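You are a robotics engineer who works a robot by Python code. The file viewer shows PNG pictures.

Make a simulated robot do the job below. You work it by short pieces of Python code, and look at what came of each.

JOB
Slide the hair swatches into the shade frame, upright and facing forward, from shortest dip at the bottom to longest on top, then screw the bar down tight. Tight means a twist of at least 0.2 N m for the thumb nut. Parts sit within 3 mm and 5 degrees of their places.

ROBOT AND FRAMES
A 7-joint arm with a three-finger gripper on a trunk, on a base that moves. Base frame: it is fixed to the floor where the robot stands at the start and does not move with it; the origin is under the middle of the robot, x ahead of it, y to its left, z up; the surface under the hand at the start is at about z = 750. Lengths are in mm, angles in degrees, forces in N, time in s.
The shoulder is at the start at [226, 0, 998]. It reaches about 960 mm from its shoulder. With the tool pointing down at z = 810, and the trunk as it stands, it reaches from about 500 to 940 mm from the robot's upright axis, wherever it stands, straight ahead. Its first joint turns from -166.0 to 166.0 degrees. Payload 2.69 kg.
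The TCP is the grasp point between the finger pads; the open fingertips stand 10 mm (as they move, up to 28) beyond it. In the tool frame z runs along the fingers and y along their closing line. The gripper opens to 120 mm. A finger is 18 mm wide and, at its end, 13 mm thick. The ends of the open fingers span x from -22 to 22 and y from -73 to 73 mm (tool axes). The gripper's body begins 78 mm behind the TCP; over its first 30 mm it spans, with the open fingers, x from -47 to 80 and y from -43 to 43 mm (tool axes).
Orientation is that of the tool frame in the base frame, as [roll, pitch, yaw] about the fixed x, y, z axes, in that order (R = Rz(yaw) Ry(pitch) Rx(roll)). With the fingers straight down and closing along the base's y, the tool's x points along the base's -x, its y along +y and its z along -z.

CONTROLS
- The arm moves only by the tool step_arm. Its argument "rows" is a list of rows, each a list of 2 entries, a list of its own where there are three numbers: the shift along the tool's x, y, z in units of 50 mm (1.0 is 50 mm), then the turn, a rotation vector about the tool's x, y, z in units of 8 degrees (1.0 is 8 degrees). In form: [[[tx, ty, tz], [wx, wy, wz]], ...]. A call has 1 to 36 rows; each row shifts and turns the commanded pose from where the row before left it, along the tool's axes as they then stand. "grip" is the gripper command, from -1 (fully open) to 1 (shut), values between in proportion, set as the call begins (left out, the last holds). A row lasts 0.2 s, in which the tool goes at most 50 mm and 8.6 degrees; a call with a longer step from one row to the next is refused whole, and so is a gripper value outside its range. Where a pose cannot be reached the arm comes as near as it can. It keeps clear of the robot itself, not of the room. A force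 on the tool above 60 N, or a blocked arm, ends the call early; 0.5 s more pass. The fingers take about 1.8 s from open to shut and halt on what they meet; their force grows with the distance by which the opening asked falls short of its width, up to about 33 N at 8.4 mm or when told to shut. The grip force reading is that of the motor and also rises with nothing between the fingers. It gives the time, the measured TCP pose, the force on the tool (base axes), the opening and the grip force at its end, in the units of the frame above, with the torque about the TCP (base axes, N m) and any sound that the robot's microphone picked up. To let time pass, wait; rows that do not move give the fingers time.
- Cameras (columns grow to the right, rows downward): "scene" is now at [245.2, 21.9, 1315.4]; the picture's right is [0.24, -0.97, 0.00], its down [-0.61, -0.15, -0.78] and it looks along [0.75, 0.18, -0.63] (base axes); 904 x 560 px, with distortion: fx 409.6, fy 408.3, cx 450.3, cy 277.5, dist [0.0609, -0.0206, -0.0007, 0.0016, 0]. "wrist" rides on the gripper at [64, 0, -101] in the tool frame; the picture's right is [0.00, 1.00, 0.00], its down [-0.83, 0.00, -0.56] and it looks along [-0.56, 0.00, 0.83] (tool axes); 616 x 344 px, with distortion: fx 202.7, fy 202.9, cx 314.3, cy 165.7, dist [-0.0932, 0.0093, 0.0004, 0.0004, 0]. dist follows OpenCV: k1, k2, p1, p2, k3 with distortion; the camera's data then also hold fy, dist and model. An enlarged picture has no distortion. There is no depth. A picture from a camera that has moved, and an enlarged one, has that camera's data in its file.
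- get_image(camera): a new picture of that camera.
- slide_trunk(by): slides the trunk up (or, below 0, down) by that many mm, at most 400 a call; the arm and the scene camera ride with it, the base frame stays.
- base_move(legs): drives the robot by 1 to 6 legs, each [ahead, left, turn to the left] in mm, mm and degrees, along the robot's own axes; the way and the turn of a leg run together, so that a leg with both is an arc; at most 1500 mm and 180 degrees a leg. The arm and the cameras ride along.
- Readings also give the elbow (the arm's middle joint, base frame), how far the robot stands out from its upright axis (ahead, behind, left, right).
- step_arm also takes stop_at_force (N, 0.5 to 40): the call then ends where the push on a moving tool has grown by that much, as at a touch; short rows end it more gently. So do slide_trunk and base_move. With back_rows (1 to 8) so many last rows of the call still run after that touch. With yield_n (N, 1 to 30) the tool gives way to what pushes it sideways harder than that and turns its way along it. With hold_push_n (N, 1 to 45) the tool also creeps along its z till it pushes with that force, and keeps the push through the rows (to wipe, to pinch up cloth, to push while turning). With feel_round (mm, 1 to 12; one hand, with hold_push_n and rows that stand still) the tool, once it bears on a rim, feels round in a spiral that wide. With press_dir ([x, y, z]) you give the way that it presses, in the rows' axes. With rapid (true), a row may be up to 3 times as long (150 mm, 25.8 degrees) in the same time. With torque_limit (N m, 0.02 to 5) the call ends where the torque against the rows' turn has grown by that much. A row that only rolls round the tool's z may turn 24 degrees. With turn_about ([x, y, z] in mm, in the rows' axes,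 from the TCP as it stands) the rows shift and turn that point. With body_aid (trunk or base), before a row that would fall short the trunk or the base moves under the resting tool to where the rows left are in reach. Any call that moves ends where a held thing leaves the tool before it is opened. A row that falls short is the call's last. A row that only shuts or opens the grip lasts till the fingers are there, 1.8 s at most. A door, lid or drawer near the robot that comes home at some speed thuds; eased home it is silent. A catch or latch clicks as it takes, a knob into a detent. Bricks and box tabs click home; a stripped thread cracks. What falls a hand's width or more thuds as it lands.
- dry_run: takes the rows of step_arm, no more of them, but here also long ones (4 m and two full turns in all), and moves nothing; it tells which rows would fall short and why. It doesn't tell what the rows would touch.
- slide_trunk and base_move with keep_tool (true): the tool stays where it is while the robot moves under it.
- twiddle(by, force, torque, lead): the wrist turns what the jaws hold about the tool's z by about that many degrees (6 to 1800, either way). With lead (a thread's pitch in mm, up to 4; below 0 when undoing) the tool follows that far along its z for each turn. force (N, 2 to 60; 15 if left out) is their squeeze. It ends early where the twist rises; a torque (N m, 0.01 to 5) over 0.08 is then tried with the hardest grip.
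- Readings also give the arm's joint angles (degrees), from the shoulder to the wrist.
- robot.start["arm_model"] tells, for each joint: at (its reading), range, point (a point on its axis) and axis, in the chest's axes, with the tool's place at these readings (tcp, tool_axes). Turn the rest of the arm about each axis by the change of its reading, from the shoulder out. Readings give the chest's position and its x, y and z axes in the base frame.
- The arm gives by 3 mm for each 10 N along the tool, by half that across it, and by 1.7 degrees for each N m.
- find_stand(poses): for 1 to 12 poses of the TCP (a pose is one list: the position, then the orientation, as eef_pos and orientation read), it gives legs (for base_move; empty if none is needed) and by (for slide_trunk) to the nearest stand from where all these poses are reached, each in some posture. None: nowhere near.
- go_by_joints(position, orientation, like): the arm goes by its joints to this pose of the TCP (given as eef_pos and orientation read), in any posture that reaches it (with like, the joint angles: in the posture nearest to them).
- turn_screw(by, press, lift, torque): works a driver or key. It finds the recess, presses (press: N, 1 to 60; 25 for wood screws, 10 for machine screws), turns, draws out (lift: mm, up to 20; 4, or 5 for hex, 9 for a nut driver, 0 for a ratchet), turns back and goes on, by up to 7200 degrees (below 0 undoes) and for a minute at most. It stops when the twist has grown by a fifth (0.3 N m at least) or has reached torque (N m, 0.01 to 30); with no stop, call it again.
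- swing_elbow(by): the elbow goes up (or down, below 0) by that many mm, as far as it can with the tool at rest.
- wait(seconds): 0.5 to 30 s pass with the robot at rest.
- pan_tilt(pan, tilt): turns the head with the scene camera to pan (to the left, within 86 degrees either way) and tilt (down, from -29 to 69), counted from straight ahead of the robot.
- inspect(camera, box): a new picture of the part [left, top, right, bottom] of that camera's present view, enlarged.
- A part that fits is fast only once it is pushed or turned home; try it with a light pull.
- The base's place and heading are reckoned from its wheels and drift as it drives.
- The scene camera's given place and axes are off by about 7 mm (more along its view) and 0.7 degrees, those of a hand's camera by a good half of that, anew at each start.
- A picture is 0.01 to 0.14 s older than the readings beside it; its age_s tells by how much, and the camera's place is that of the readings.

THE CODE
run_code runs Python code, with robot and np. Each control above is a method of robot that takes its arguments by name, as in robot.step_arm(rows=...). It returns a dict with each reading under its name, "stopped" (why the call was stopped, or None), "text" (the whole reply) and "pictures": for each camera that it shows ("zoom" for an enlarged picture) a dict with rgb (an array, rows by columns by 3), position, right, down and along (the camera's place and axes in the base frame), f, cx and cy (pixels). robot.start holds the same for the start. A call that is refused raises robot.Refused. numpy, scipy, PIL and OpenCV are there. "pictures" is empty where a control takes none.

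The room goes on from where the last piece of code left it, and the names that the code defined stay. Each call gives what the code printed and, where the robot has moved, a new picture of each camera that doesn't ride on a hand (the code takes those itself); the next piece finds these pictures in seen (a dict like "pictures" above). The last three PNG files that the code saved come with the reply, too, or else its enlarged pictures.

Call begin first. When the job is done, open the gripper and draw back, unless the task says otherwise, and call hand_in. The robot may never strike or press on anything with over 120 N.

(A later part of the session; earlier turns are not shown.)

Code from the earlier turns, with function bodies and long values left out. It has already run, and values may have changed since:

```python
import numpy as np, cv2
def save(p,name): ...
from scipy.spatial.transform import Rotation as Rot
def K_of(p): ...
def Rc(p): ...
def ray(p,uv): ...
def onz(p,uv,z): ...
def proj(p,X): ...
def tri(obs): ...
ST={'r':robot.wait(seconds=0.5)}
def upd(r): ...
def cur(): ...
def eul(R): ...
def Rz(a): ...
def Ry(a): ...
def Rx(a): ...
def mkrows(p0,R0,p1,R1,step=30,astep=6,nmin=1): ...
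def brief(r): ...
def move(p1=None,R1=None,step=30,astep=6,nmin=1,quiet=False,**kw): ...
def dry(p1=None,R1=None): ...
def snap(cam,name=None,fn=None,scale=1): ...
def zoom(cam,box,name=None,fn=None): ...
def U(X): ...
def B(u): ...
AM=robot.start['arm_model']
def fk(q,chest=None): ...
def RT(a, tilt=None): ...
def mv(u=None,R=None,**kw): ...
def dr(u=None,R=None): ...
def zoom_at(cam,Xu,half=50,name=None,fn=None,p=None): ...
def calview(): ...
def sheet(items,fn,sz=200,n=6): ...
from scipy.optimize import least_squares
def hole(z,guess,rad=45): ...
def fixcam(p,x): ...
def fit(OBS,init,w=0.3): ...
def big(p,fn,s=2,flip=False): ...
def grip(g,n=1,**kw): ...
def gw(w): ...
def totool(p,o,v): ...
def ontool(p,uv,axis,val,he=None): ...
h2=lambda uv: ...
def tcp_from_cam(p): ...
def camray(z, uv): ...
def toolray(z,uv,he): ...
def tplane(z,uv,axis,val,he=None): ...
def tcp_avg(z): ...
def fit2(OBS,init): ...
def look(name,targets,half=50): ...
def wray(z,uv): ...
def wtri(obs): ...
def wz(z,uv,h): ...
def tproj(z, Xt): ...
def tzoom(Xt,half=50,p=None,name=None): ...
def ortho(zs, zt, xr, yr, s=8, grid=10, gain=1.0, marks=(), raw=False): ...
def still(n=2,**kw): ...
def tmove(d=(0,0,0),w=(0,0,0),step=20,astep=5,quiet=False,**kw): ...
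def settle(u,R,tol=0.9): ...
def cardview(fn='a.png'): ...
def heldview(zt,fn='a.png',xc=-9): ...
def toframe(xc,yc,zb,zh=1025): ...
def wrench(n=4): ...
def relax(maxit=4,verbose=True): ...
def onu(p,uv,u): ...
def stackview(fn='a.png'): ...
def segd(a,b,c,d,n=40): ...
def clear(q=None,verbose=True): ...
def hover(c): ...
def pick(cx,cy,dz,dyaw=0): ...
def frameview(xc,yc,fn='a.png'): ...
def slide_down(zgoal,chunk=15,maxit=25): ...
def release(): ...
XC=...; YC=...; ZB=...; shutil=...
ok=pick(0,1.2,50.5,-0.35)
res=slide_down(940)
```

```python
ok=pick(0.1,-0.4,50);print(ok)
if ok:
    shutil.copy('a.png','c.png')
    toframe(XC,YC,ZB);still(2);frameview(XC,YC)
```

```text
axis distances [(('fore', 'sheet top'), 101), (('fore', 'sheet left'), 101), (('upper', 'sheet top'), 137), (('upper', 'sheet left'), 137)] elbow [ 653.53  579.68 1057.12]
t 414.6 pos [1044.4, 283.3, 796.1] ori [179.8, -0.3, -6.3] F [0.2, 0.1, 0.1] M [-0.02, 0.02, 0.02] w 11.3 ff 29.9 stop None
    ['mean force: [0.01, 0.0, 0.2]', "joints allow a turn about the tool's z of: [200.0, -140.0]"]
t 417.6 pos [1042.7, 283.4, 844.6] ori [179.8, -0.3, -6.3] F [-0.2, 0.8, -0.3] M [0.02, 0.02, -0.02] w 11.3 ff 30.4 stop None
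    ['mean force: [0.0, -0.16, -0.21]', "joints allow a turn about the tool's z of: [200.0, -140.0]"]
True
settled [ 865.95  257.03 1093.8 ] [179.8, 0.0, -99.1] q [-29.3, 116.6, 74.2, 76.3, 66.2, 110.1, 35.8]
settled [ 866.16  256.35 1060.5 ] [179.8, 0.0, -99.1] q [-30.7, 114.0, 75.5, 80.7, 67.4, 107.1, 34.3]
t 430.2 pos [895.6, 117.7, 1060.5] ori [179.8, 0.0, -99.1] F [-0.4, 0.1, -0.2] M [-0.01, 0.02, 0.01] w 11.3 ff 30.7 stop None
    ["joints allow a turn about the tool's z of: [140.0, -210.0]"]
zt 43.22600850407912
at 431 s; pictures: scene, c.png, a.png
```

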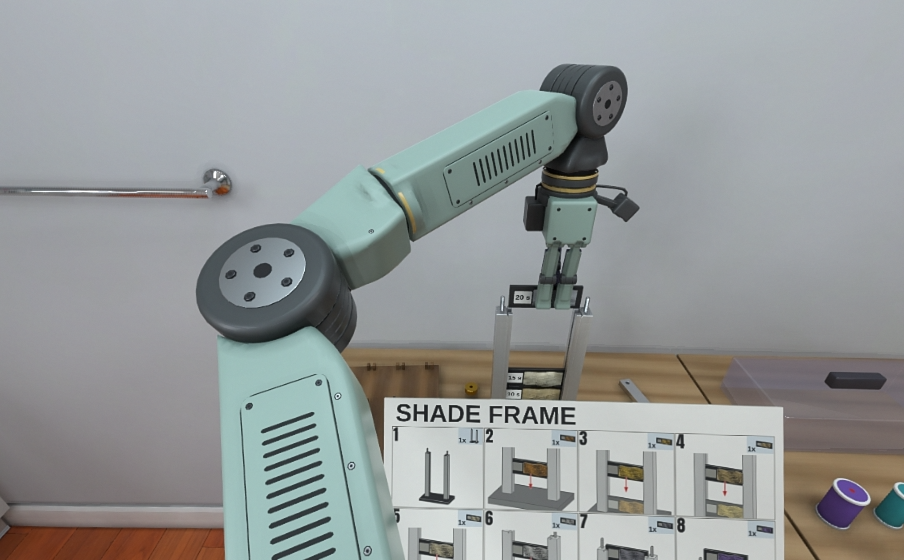

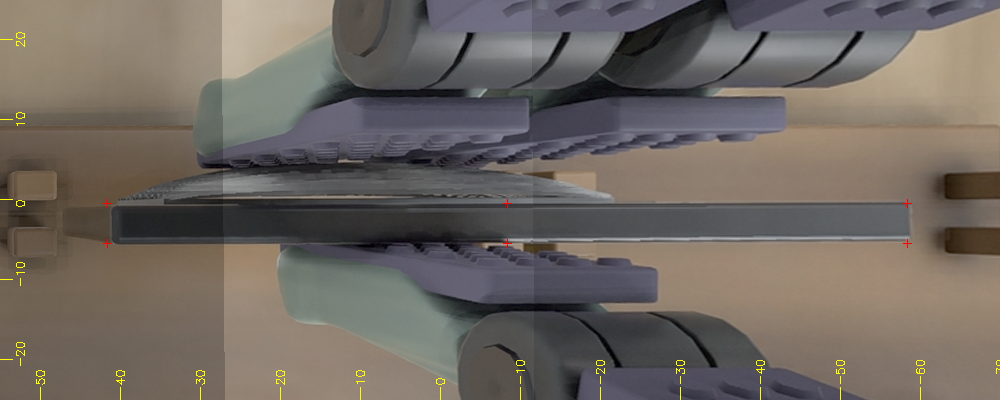

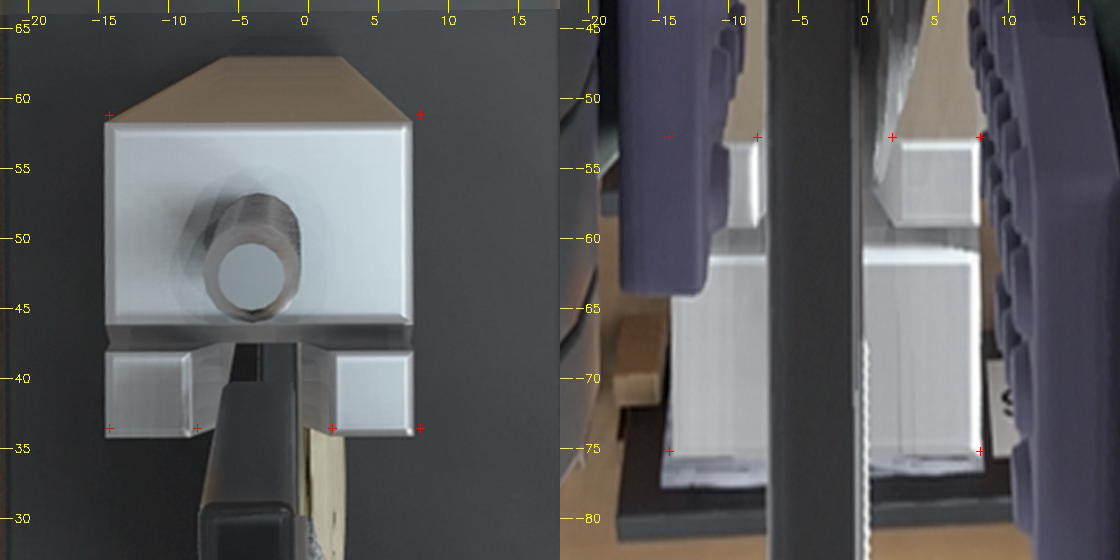

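```python
def set_down(zexp):
    res=slide_down(zexp+5);print(res)
    if res not in('goal','bottom'):return False
    for i in range(3):
        r=tmove([0,0,max(2,min(8,cur()[0][2]-zexp+3))],step=1.5,stop_at_force=3,quiet=True)
        F,M=wrench();print('   touch z',cur()[0][2],'F',F,r['contact_force'],bool(r['stopped']))
        if F[2]<-0.8 or r['contact_force'][2]>1.5 or cur()[0][2]<zexp-2:break
        relax(verbose=False)
    return True
tmove([0.2,-0.3,0],[0,0,-0.15],quiet=True)
ok=set_down(945);brief(ST['r'])
zoom('scene',[460,280,660,410],'zs_in','c.png')
```

```text
stop at z 1013.5 [0.9, 0.5, -1.0] 11.3
   stop at z 992.3 [-1.0, 0.0, 0.5] 11.3
   stop at z 986.0 [0.5, 0.4, 0.0] 11.3
   stop at z 957.9 [-0.5, -0.2, -0.3] 11.3
goal
   touch z 944.5 F [-0.59  0.1  -0.33] [0.8, 0.7, 0.2] True
   touch z 944.4 F [ 0.05 -0.09 -0.7 ] [0.0, 0.3, 1.4] True
   touch z 944.4 F [-0.04 -0.28 -1.33] [0.5, -0.6, 1.2] True
t 482.0 pos [895.5, 116.6, 944.4] ori [179.8, 0.0, -99.1] F [0.3, 0.8, 1.4] M [0.01, -0.04, 0.03] w 11.3 ff 30.5 stop None
    ['mean force: [0.29, -0.01, 1.33]', "joints allow a turn about the tool's z of: [140.0, -210.0]"]
at 482 s; pictures: scene, c.png
```

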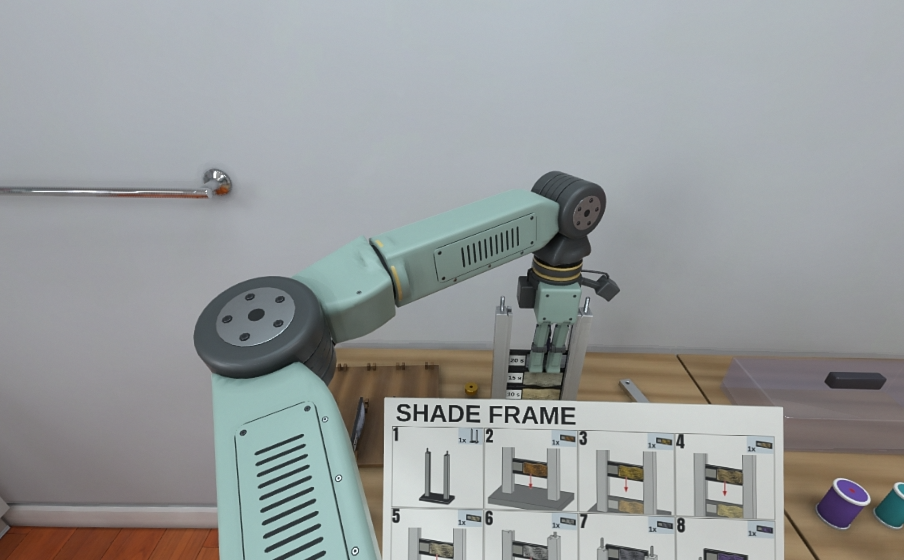

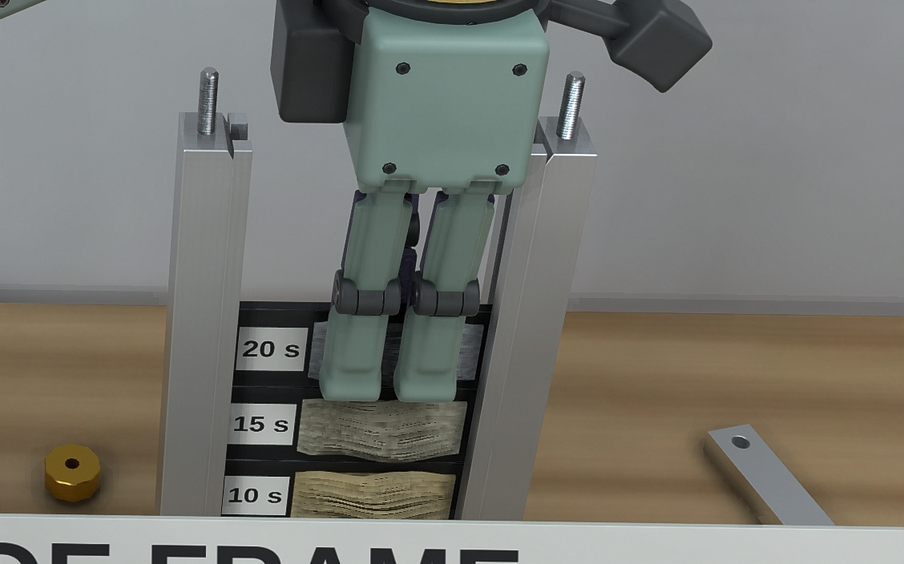

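```python
release()
zs,zt=hover(25);print(zt)
```

```text
t 482.6 pos [895.7, 116.8, 943.6] ori [179.8, 0.0, -99.1] F [0.8, 0.3, 1.2] M [0.01, 0.03, -0.01] w 20.2 ff 0.1 stop None
    ['mean force: [-0.19, 0.11, 0.63]', "joints allow a turn about the tool's z of: [140.0, -210.0]"]
   axis distances [(('hand', 'sheet top'), 197), (('hand', 'sheet left'), 197), (('fore', 'sheet top'), 233), (('fore', 'sheet left'), 233)] elbow [ 522.82  669.72 1159.15]
   axis distances [(('hand', 'sheet top'), 186), (('hand', 'sheet left'), 186), (('fore', 'sheet top'), 191), (('fore', 'sheet left'), 191)] elbow [ 520.62  685.09 1123.7 ]
settled [861.37 559.54 845.4 ] [-180.0, -0.1, -6.6] q [-66.2, 102.3, 93.3, 94.3, 78.2, 85.8, -29.1]
   axis distances [(('fore', 'sheet top'), 168), (('fore', 'sheet left'), 168), (('hand', 'sheet top'), 187), (('hand', 'sheet left'), 187)] elbow [ 524.12  690.22 1098.54]
52.31910931628977
at 501 s; pictures: scene, a.png
```

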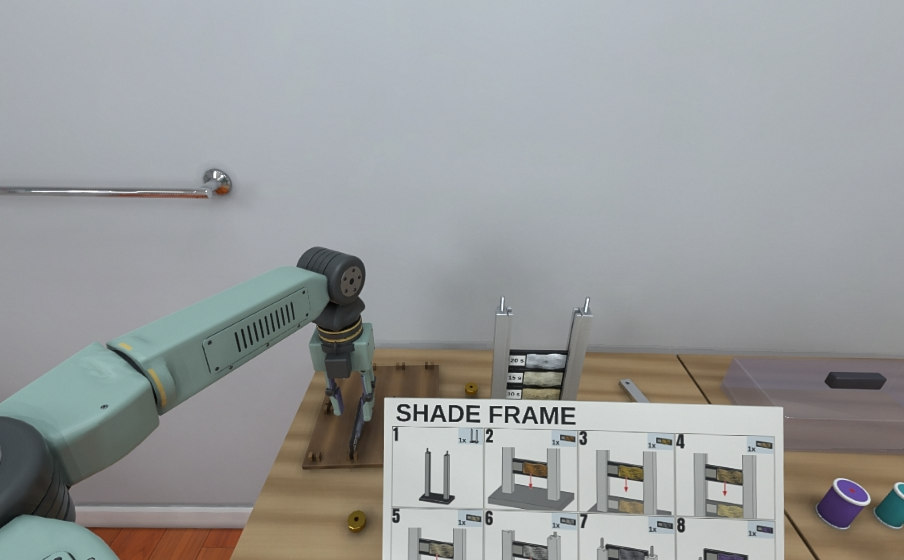

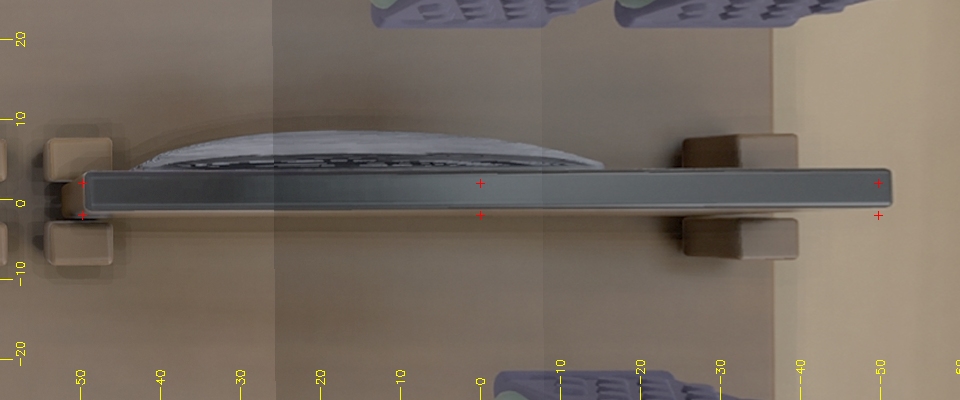

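```python
ok=pick(-0.3,0.2,49.5,-0.25);print(ok)
if ok:
    shutil.copy('a.png','c.png')
    toframe(XC,YC,ZB);still(2);frameview(XC,YC)
```

```text
axis distances [(('fore', 'sheet top'), 155), (('fore', 'sheet left'), 155), (('hand', 'sheet top'), 192), (('hand', 'sheet left'), 192)] elbow [ 535.94  688.47 1073.8 ]
t 506.6 pos [944.8, 412.4, 795.1] ori [-179.9, -0.1, -6.5] F [0.3, -0.3, 0.2] M [-0.01, 0.0, -0.03] w 11.5 ff 30.2 stop None
    ['mean force: [0.24, 0.16, -0.14]', "joints allow a turn about the tool's z of: [200.0, -150.0]"]
t 509.9 pos [947.1, 411.4, 843.4] ori [-179.9, -0.1, -6.5] F [-0.1, -0.4, -0.2] M [0.02, 0.03, 0.01] w 11.5 ff 29.8 stop None
    ['mean force: [0.2, -0.06, -0.31]', "joints allow a turn about the tool's z of: [200.0, -150.0]"]
True
settled [ 865.57  258.18 1095.9 ] [179.8, -0.1, -99.0] q [-29.5, 117.4, 75.1, 76.0, 65.3, 109.5, 36.3]
settled [ 866.6   257.44 1062.2 ] [179.9, 0.0, -99.1] q [-31.2, 114.9, 76.1, 80.8, 66.5, 106.5, 34.6]
t 522.6 pos [896.2, 118.7, 1062.2] ori [179.9, 0.0, -99.1] F [0.6, 0.3, 0.1] M [0.03, -0.01, 0.0] w 11.5 ff 29.6 stop None
    ['mean force: [-0.22, 0.2, 0.02]', "joints allow a turn about the tool's z of: [140.0, -210.0]"]
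zt 44.775463621009294
at 523 s; pictures: scene, c.png, a.png
```

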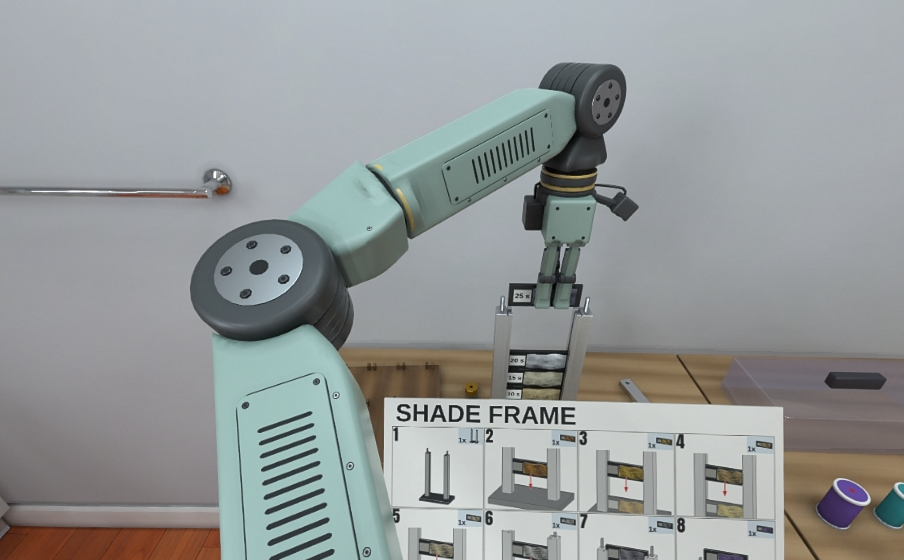

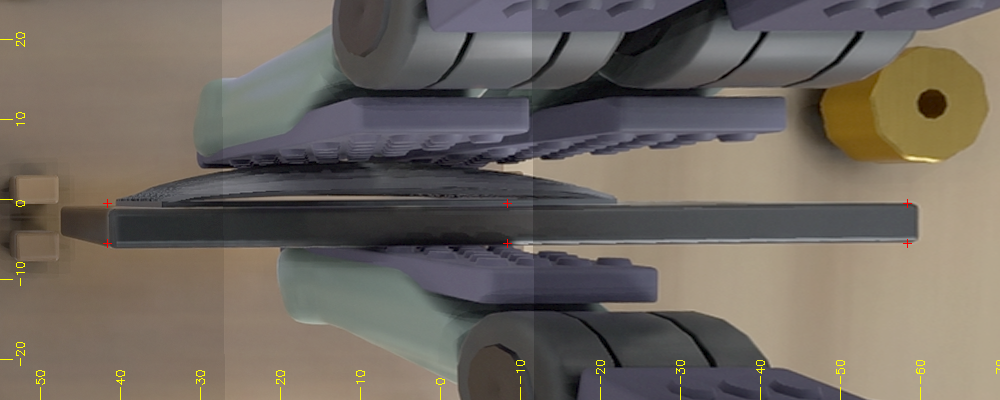

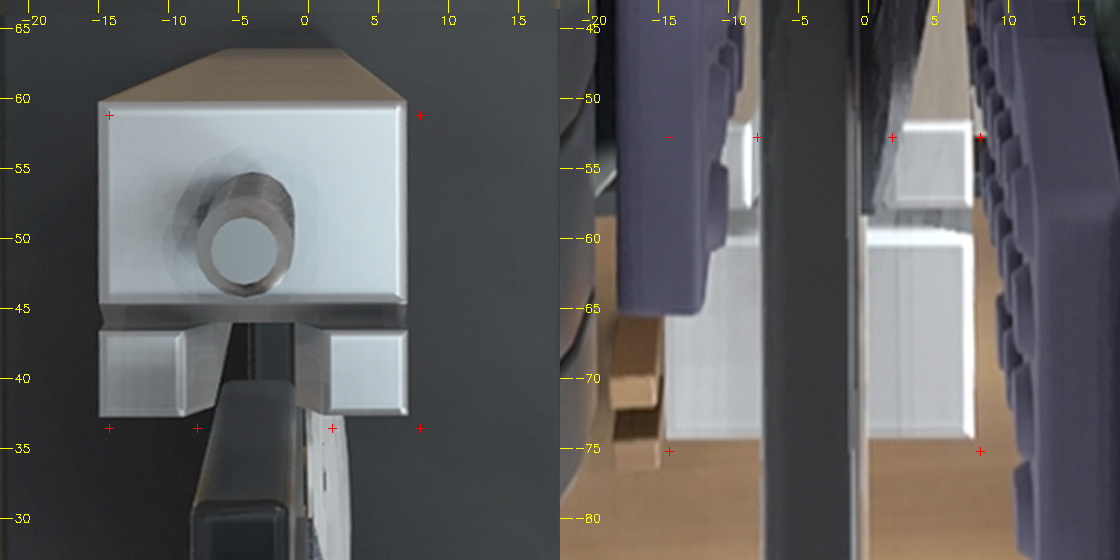

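```python
tmove([1.0,-0.45,0],quiet=True)
ok=set_down(979);brief(ST['r'])
zoom('scene',[460,260,660,400],'zs_in','c.png')
if ok and cur()[0][2]<982:
    release()
    zs,zt=hover(30);print(zt)
```

```text
goal
   touch z 979.1 F [-0.24  0.12 -1.28] [0.3, 0.2, 1.6] True
t 540.3 pos [895.9, 118.7, 979.1] ori [180.0, 0.0, -99.0] F [0.2, -0.8, 0.6] M [0.01, -0.01, 0.0] w 11.5 ff 29.9 stop None
    ['mean force: [-0.08, 0.26, 1.28]', "joints allow a turn about the tool's z of: [140.0, -210.0]"]
t 540.9 pos [895.9, 118.8, 979.1] ori [180.0, 0.0, -99.0] F [0.3, 0.4, -0.3] M [-0.01, 0.05, 0.0] w 20.0 ff 0.0 stop None
    ['mean force: [0.06, 0.11, 0.27]', "joints allow a turn about the tool's z of: [140.0, -210.0]"]
   axis distances [(('hand', 'sheet top'), 173), (('hand', 'sheet left'), 173), (('hand', 'postL'), 178), (('fore', 'sheet top'), 211)] elbow [ 540.6   653.14 1166.61]
   axis distances [(('hand', 'sheet top'), 174), (('hand', 'sheet left'), 174), (('hand', 'postL'), 179), (('fore', 'sheet top'), 224)] elbow [ 527.17  628.44 1220.17]
   axis distances [(('hand', 'sheet top'), 162), (('hand', 'sheet left'), 162), (('fore', 'sheet top'), 163), (('fore', 'sheet left'), 163)] elbow [ 542.58  670.72 1126.55]
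settled [866.04 500.03 843.4 ] [-179.5, 0.2, -6.7] q [-61.1, 103.1, 93.5, 97.2, 77.6, 85.5, -36.7]
   axis distances [(('fore', 'sheet top'), 135), (('fore', 'sheet left'), 135), (('hand', 'sheet top'), 166), (('hand', 'sheet left'), 166)] elbow [ 550.61  672.93 1102.32]
51.78785419036058
at 560 s; pictures: scene, c.png, a.png
```

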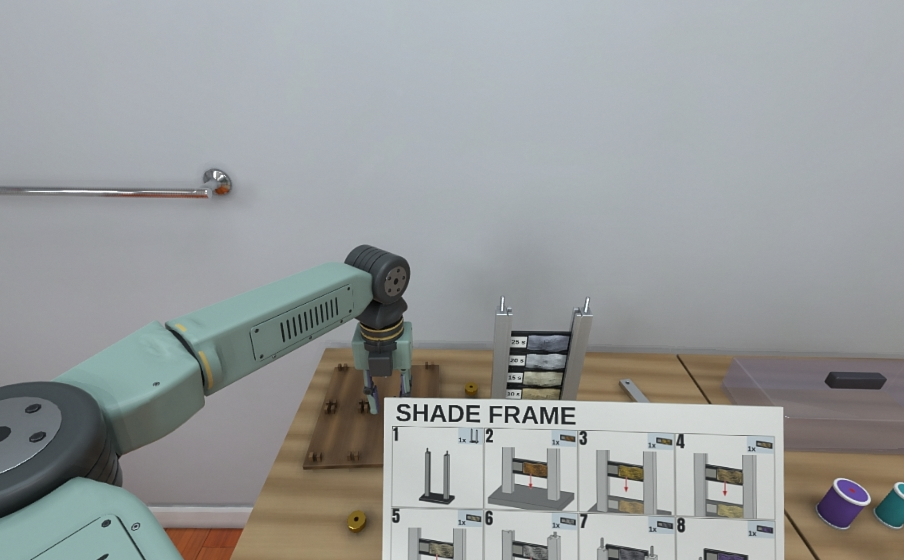

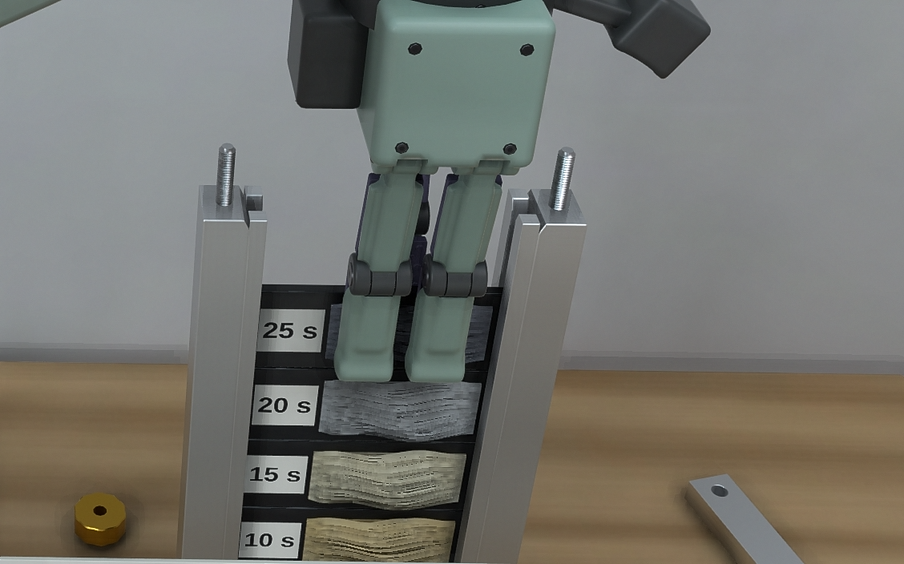

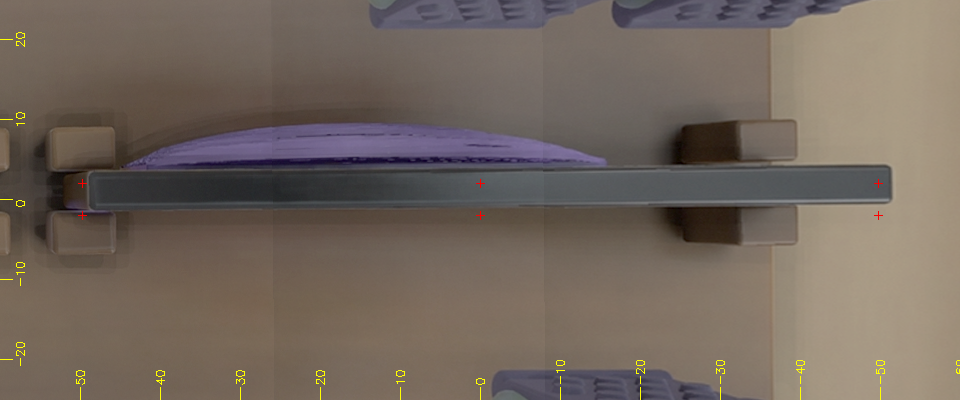

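```python
ok=pick(-0.9,1.4,49.5,-0.5);print(ok)
if ok:
    shutil.copy('a.png','c.png')
    toframe(XC,YC,ZB);still(2);frameview(XC,YC)
```

```text
axis distances [(('fore', 'sheet top'), 122), (('fore', 'sheet left'), 122), (('hand', 'sheet top'), 172), (('hand', 'sheet left'), 172)] elbow [ 559.19  672.68 1077.77]
t 566.4 pos [938.6, 354.4, 796.8] ori [179.9, 0.4, -6.2] F [0.4, 1.3, 0.1] M [0.0, 0.01, -0.02] w 11.0 ff 29.6 stop None
    ['mean force: [0.15, -0.14, 0.09]', "joints allow a turn about the tool's z of: [210.0, -140.0]"]
t 569.5 pos [939.6, 354.3, 842.8] ori [179.9, 0.3, -6.2] F [-0.1, 0.0, 0.0] M [0.0, 0.0, 0.04] w 11.0 ff 30.5 stop None
    ['mean force: [0.19, 0.03, 0.15]', "joints allow a turn about the tool's z of: [210.0, -140.0]"]
True
settled [ 866.53  256.61 1096.  ] [-179.9, -0.3, -98.6] q [-29.4, 116.8, 74.2, 76.2, 66.0, 109.7, 35.4]
settled [ 866.72  257.96 1062.9 ] [-179.9, 0.4, -99.2] q [-30.9, 114.3, 75.6, 81.0, 67.5, 107.0, 34.5]
t 583.1 pos [896.4, 119.2, 1062.9] ori [-179.9, 0.4, -99.2] F [0.1, 0.0, -0.3] M [0.02, -0.02, 0.01] w 11.0 ff 30.1 stop None
    ["joints allow a turn about the tool's z of: [140.0, -210.0]"]
zt 44.83723597008134
at 584 s; pictures: scene, c.png, a.png
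```

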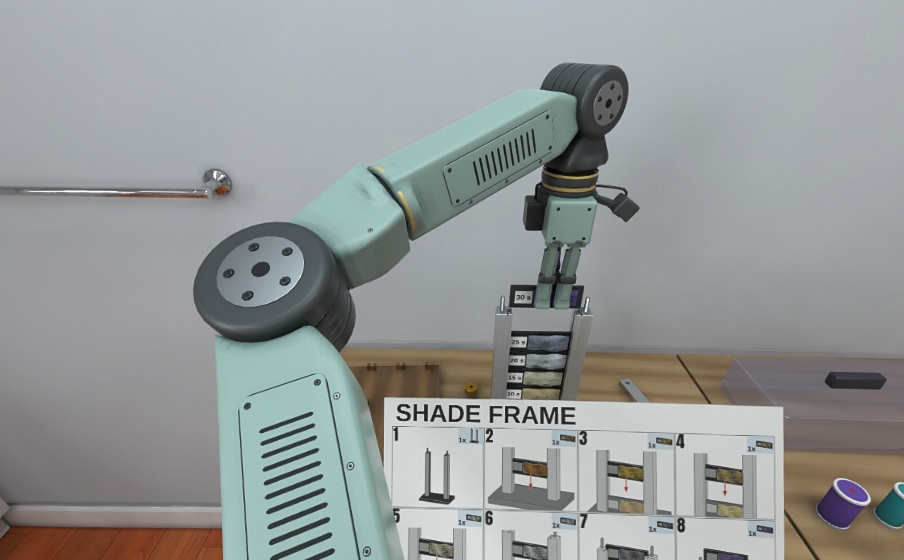

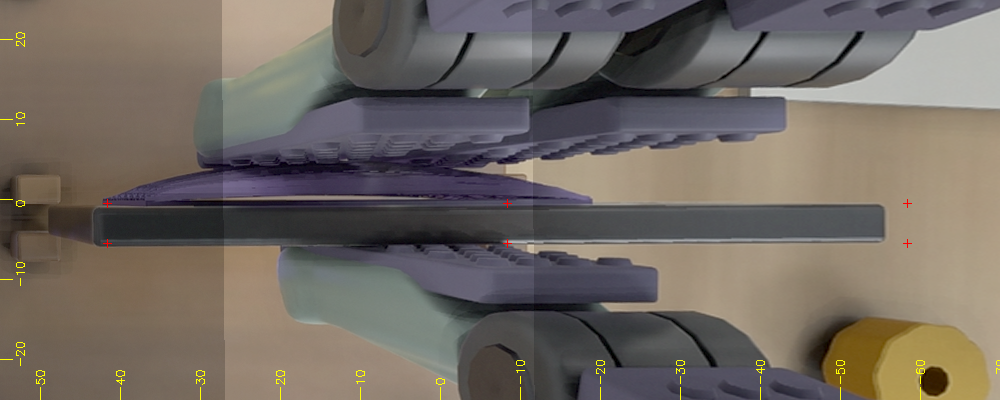

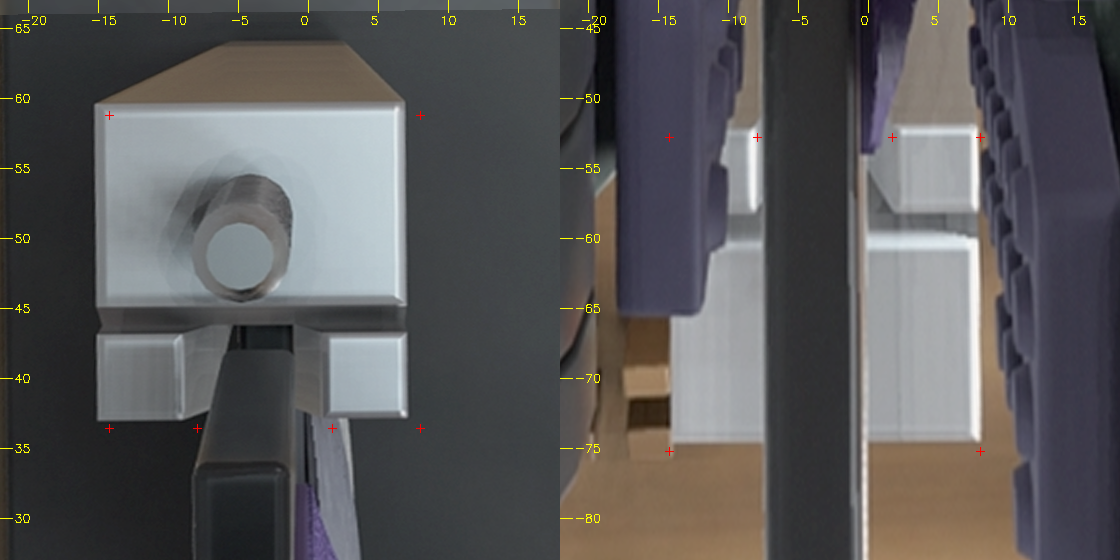

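```python
tmove([-0.6,-0.5,0],[0,0,-0.33],quiet=True)
ok=set_down(1017.5);brief(ST['r'])
if ok and cur()[0][2]<1020.5:
    release()
    p,z=stackview('b.png')
    zoom('scene',[460,280,660,410],'zs_in','c.png')
```

```text
goal
   touch z 1017.6 F [-0.35 -0.16 -0.72] [0.5, -0.1, 1.2] True
   touch z 1017.6 F [ 0.2  -0.18 -1.34] [-0.3, -0.2, 0.8] True
t 598.2 pos [896.6, 118.5, 1017.6] ori [-179.9, 0.3, -98.8] F [0.2, -0.5, 1.3] M [-0.02, -0.01, 0.02] w 11.0 ff 29.9 stop None
    ['mean force: [0.14, -0.23, 1.34]', "joints allow a turn about the tool's z of: [140.0, -210.0]"]
t 598.9 pos [896.9, 120.0, 1017.1] ori [-179.9, 0.3, -98.9] F [-0.2, -0.4, -0.3] M [-0.04, 0.01, -0.02] w 19.7 ff 0.3 stop None
    ['mean force: [-0.16, 0.24, 0.44]', "joints allow a turn about the tool's z of: [140.0, -210.0]"]
at 604 s; pictures: scene, b.png, c.png
```

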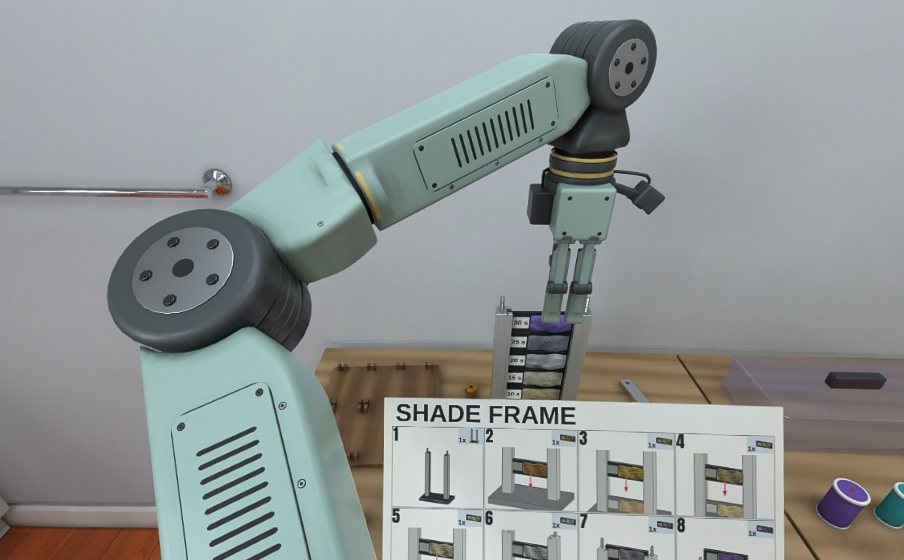

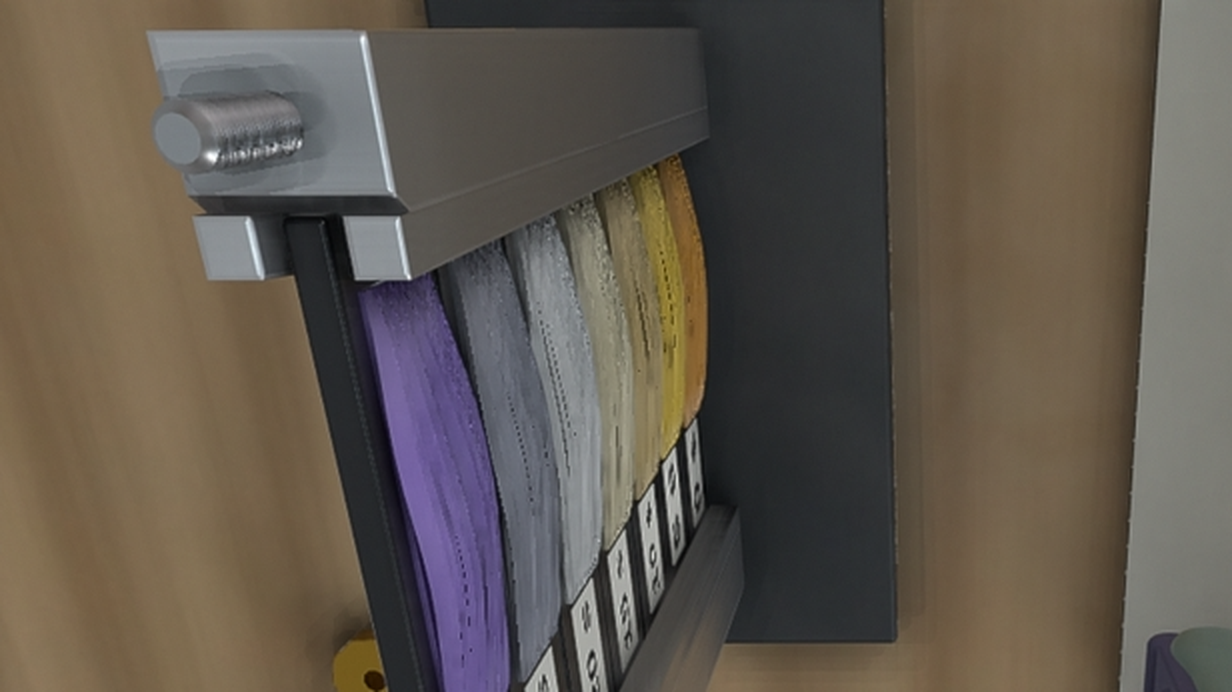

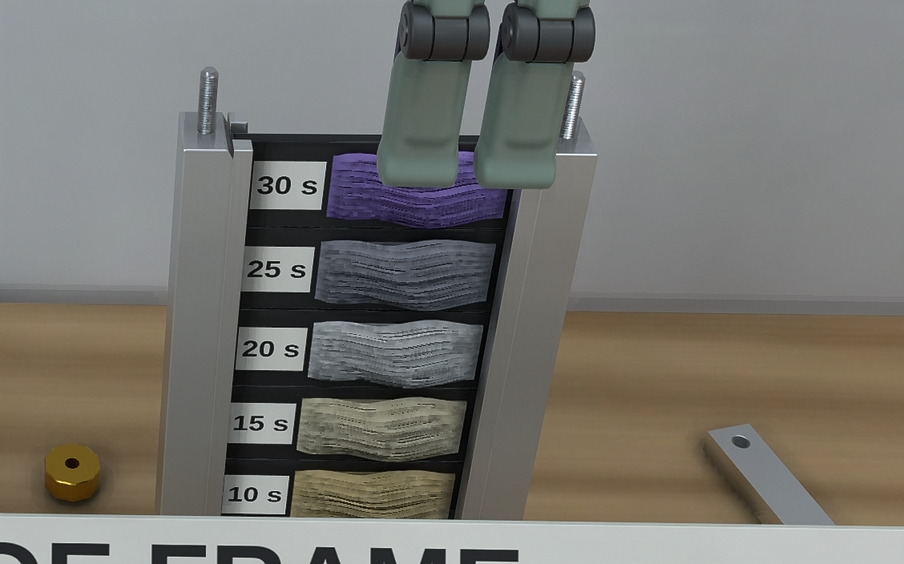

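```python
mv([800,265,1110],RT(-45),quiet=True)
r=upd(robot.base_move(legs=[[0,-330,0]]));print(r['text'])
print(U(r['eef_pos']),U(r['chest position']))
mv([800,-120,1110],RT(-10));clear()
p=snap('wrist');big(p,'a.png')
```

```text
time: 608.7
eef_pos: [783.2, -202.5, 1110.1]
orientation: [179.9, 0.0, -54.1]
contact_force: [0.8, -1.0, -1.3]
moment: [0.02, -0.02, -0.01]
grip_width: 35.9
finger_force: 0.0
joint angles: [-38.0, 119.5, 68.7, 89.4, 58.7, 108.7, -16.4]
elbow: [646.6, 103.7, 1215.3]
trunk travel left (down, up): [-601.0, 12.0]
robot x, y, heading: [133.9, 13.1, -8.1]
stands out: [740.0, 306.0, 306.0, 306.0]
chest position: [262.1, -6.3, 1023.5]
chest axes: [[0.9897, -0.1432, 0.0], [0.1432, 0.9897, 0.0006], [-0.0001, -0.0006, 1.0]]
head pan, tilt: [0.0, 30.0]
[ 805.24  -77.49 1110.1 ] [ 259.86   34.78 1023.5 ]
t 610.4 pos [772.5, -244.3, 1110.3] ori [180.0, 0.0, -19.1] F [-0.1, -0.4, 0.3] M [-0.03, 0.02, 0.0] w 35.9 ff 0.2 stop None
    ["joints allow a turn about the tool's z of: [230.0, -110.0]"]
    U [ 801.21 -120.45 1110.3 ] q [-32.0, 120.6, 70.5, 87.7, 58.4, 107.9, -55.4] elbowU [ 636.76  173.75 1218.2 ]
   axis distances [(('upper', 'sheet top'), 208), (('fore', 'sheet top'), 216), (('upper', 'sheet right'), 232), (('fore', 'sheet right'), 245)] elbow [ 632.86  172.45 1218.49]
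at 610 s; pictures: scene, a.png
```

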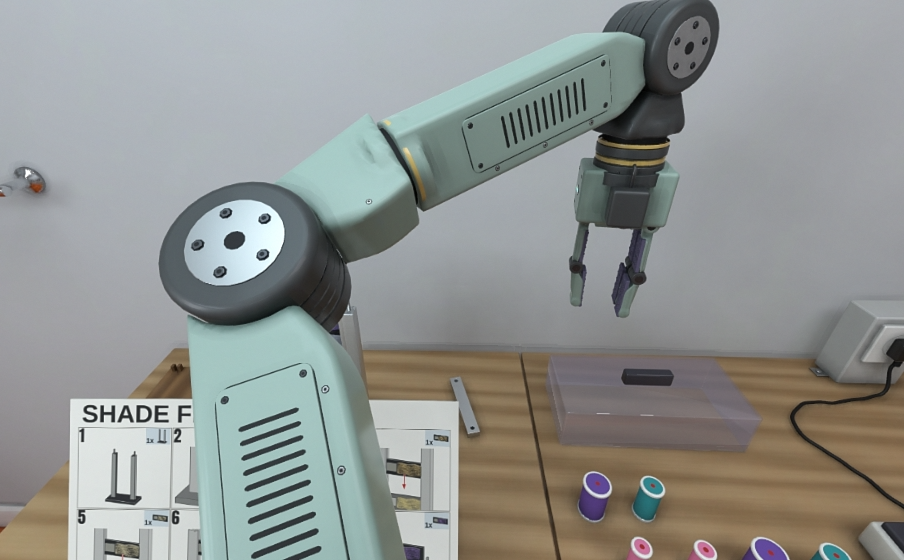

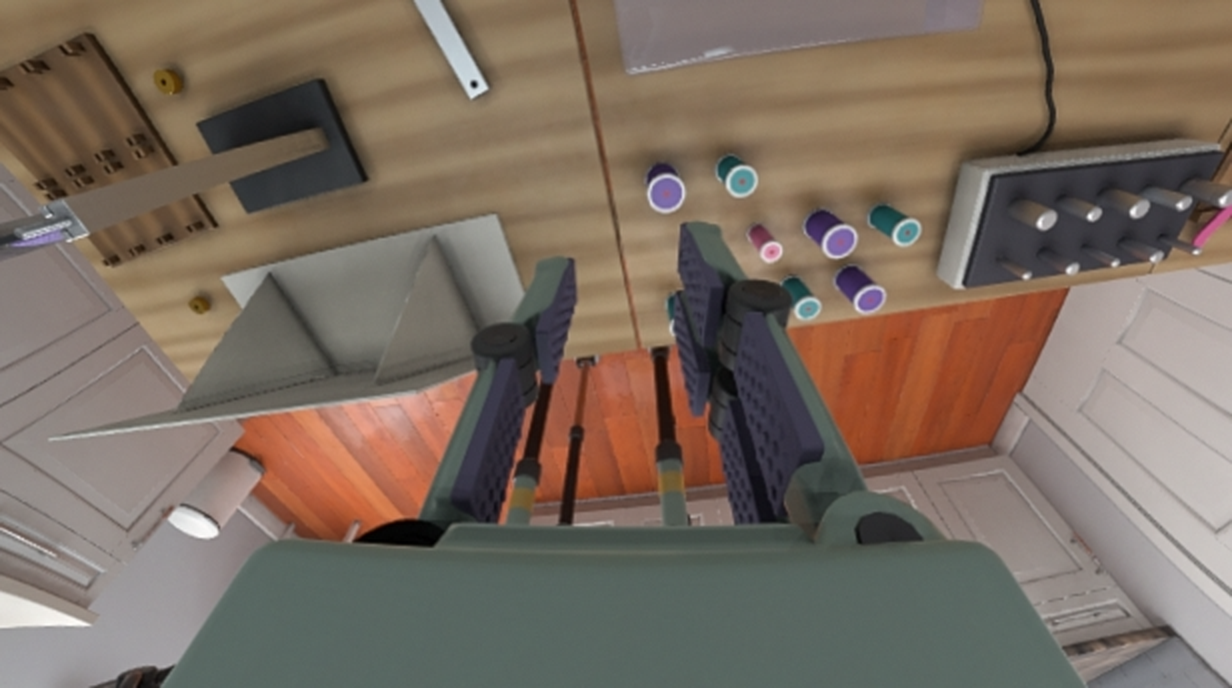

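```python
r=upd(robot.base_move(legs=[[-380,0,0]]));brief(r);print(r['robot x, y, heading'])
q=np.array(r['joint angles']);print(q)
def ik(u,R,q0,w=0.02,chest=None):
    rg=np.array(AM['range'])
    def res(q):
        p,Rq,pts,ax=fk(q,chest)
        return np.r_[p-B(u),Rot.from_matrix(R.T@Rq).as_rotvec(degrees=True)*5,w*(q-q0)]
    s=least_squares(res,np.clip(q0,rg[:,0]+0.1,rg[:,1]-0.1),bounds=(rg[:,0],rg[:,1]))
    return s.x,np.linalg.norm(s.fun[:6])
tu=U(r['eef_pos']);tu[1]=-60;tu[2]=1090
qm,e=ik(tu,RT(0),np.array([55,115,-70,88,-60,107,30.]));print(tu,qm,e,U(fk(qm)[2]))
try:
    r=upd(robot.go_by_joints(position=B(tu).tolist(),orientation=eul(RT(0)).tolist(),like=qm.tolist()));print(r['text'])
except robot.Refused as ex: print('refused',ex)
```

```text
t 612.6 pos [396.0, -192.0, 1111.4] ori [179.8, -0.1, -19.4] F [-0.9, -0.4, -0.4] M [0.0, -0.08, 0.01] w 35.9 ff 0.1 stop None
[-236.3, 63.1, -8.4]
[-32.1 120.6  70.4  87.8  58.4 107.8 -55.3]
[ 421.16  -60.   1090.  ] [ 66.98 116.75 -67.63  94.35 -60.06 107.81  38.08] 0.002063706317614509 [[ -19.     32.21 1124.24]
 [ -18.86   32.23 1024.24]
 [  19.55  -56.17 1072.95]
 [ 136.68 -243.86 1198.51]
 [ 237.69 -203.72 1250.53]
 [ 421.23  -60.01 1325.4 ]
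 [ 421.21  -60.03 1255.4 ]]
refused it found no way there; nothing moved
at 613 s; pictures: scene
```

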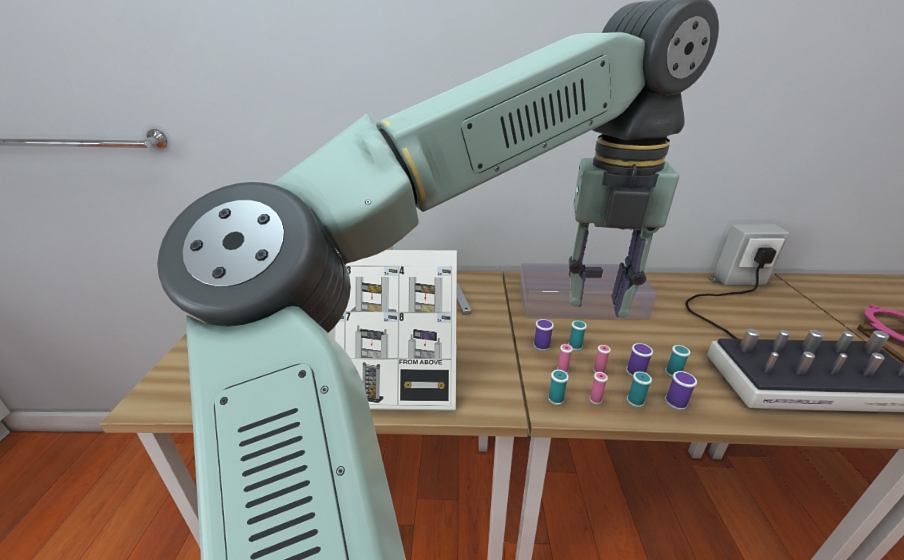

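```python
tu=np.array([630,-170,960.])
dr(tu,RT(0))
mv([450,-170,1050],RT(0),quiet=True)
mv(tu,RT(0));clear()
r=upd(robot.swing_elbow(by=200));print(r['joint angles'],U(r['elbow']))
```

```text
every row is in reach
t 615.4 pos [591.0, -263.8, 961.0] ori [-179.9, 0.3, -9.1] F [-0.4, -1.6, 0.9] M [0.0, 0.03, 0.01] w 35.9 ff 0.1 stop None
    ["joints allow a turn about the tool's z of: [210.0, -130.0]"]
    U [ 624.99 -168.1   961.  ] q [-4.5, 106.9, 93.9, 43.4, 75.4, 99.9, -38.9] elbowU [ 328.59   27.85 1128.6 ]
   axis distances [(('hand', 'sheet right'), 222), (('hand', 'sheet top'), 222), (('fore', 'sheet top'), 274), (('fore', 'sheet right'), 274)] elbow [ 329.09   27.41 1127.13]
[4.3, 122.3, 142.1, 43.5, 31.6, 85.9, -28.8] [ 300.27  -11.97 1192.7 ]
at 617 s; pictures: scene
```

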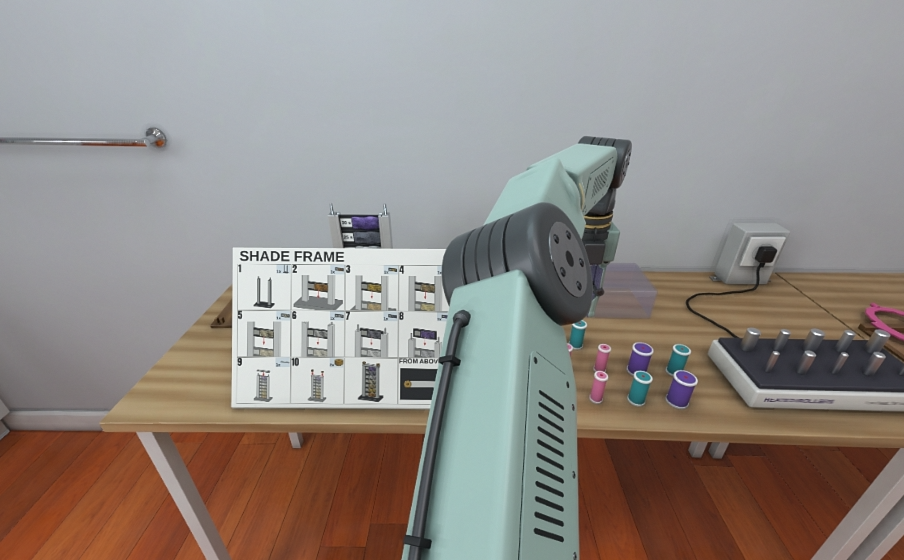

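```python
Rsw=RT(0,Ry(-25));usw=np.array([660,-170,1000.])
dr(usw,Rsw)
def swivel_path(u,R,q0,j3s):
    rg=np.array(AM['range']);out=[];q=np.array(q0,float)
    for j3 in j3s:
        def res(x):
            p,Rq,pts,ax=fk(x)
            return np.r_[p-B(u),Rot.from_matrix(R.T@Rq).as_rotvec(degrees=True)*5,x[2]-j3]
        s=least_squares(res,np.clip(q,rg[:,0]+.1,rg[:,1]-.1),bounds=(rg[:,0],rg[:,1]));q=s.x
        out.append(q.copy());print(j3,q.round(0),'err %.1f'%np.linalg.norm(s.fun),'elbow',U(fk(q)[2][3]).round(0))
    return out
path=swivel_path(usw,Rsw,[-4.5,106.9,93.9,43.4,75.4,99.9,-38.9],[90,60,30,0,-30,-60,-90])
```

```text
every row is in reach
90 [-15. 111.  90.  66.  91.  83. -52.] err 0.0 elbow [ 316.   89. 1150.]
60 [-10.  92.  60.  66. 122. 102. -46.] err 0.0 elbow [ 341.   67. 1051.]
30 [  3.  79.  30.  66. 155. 114. -32.] err 0.0 elbow [340.  -2. 981.]
0 [  8.  77.  21.  65. 164. 115. -27.] err 21.8 elbow [336. -25. 972.]
-30 [  8.  77.  20.  65. 164. 115. -26.] err 50.9 elbow [335. -25. 972.]
-60 [  8.  76.  18.  65. 164. 115. -25.] err 80.1 elbow [335. -26. 971.]
-90 [  8.  76.  17.  65. 164. 115. -24.] err 109.4 elbow [335. -27. 971.]
at 617 s; pictures: scene
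```

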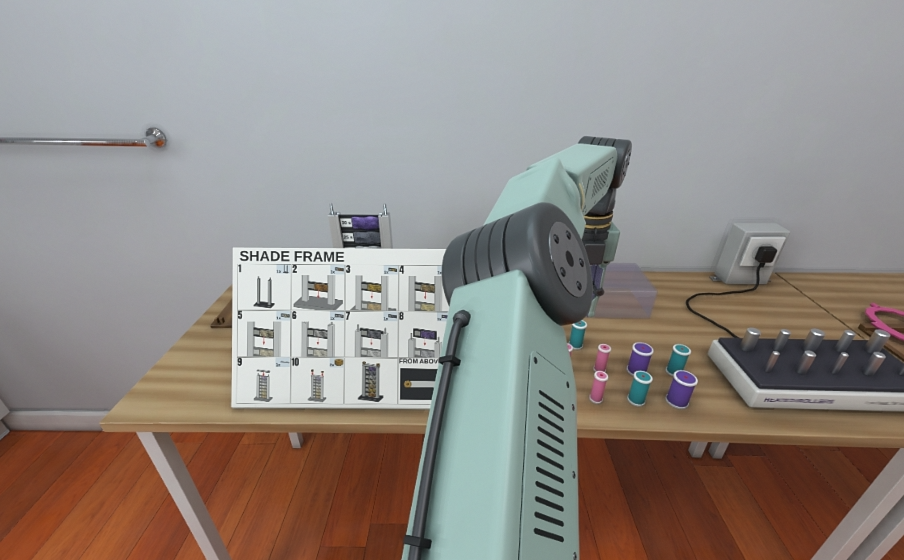

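```python
print(U(ST['r']['elbow']))
r=still(5);print('still',U(r['elbow']),r['joint angles'])
r=grip(gw(20));print('grip',U(r['elbow']))
r=grip(gw(40));print('grip',U(r['elbow']))
r=tmove([2,0,0],quiet=True);print('2mm',U(r['elbow']))
r=tmove([0,0,-20],step=5,quiet=True);print('20mm',U(r['elbow']),r['joint angles'])
r=upd(robot.slide_trunk(by=-20));print('trunk',U(r['elbow']),r['joint angles'],r['trunk travel left (down, up)'])
r=upd(robot.slide_trunk(by=20));print('trunk',U(r['elbow']),r['joint angles'],r['trunk travel left (down, up)'])
```

```text
[ 300.27  -11.97 1192.7 ]
still [ 300.1   -10.89 1191.1 ] [4.3, 122.2, 141.9, 43.4, 31.7, 86.0, -28.8]
grip [ 300.1   -10.89 1191.1 ]
grip [ 300.1   -10.89 1191.1 ]
2mm [ 302.71  -15.23 1189.1 ]
20mm [ 306.63  -11.88 1182.4 ] [3.8, 119.7, 134.1, 37.7, 38.8, 91.2, -29.3]
trunk [ 305.67  -11.53 1162.1 ] [3.4, 119.3, 132.8, 38.2, 39.9, 91.1, -29.8] [-581.0, 32.0]
trunk [ 308.42   -9.06 1178.2 ] [3.6, 119.4, 132.9, 37.5, 39.9, 91.6, -29.5] [-601.0, 12.0]
at 623 s; pictures: scene
```

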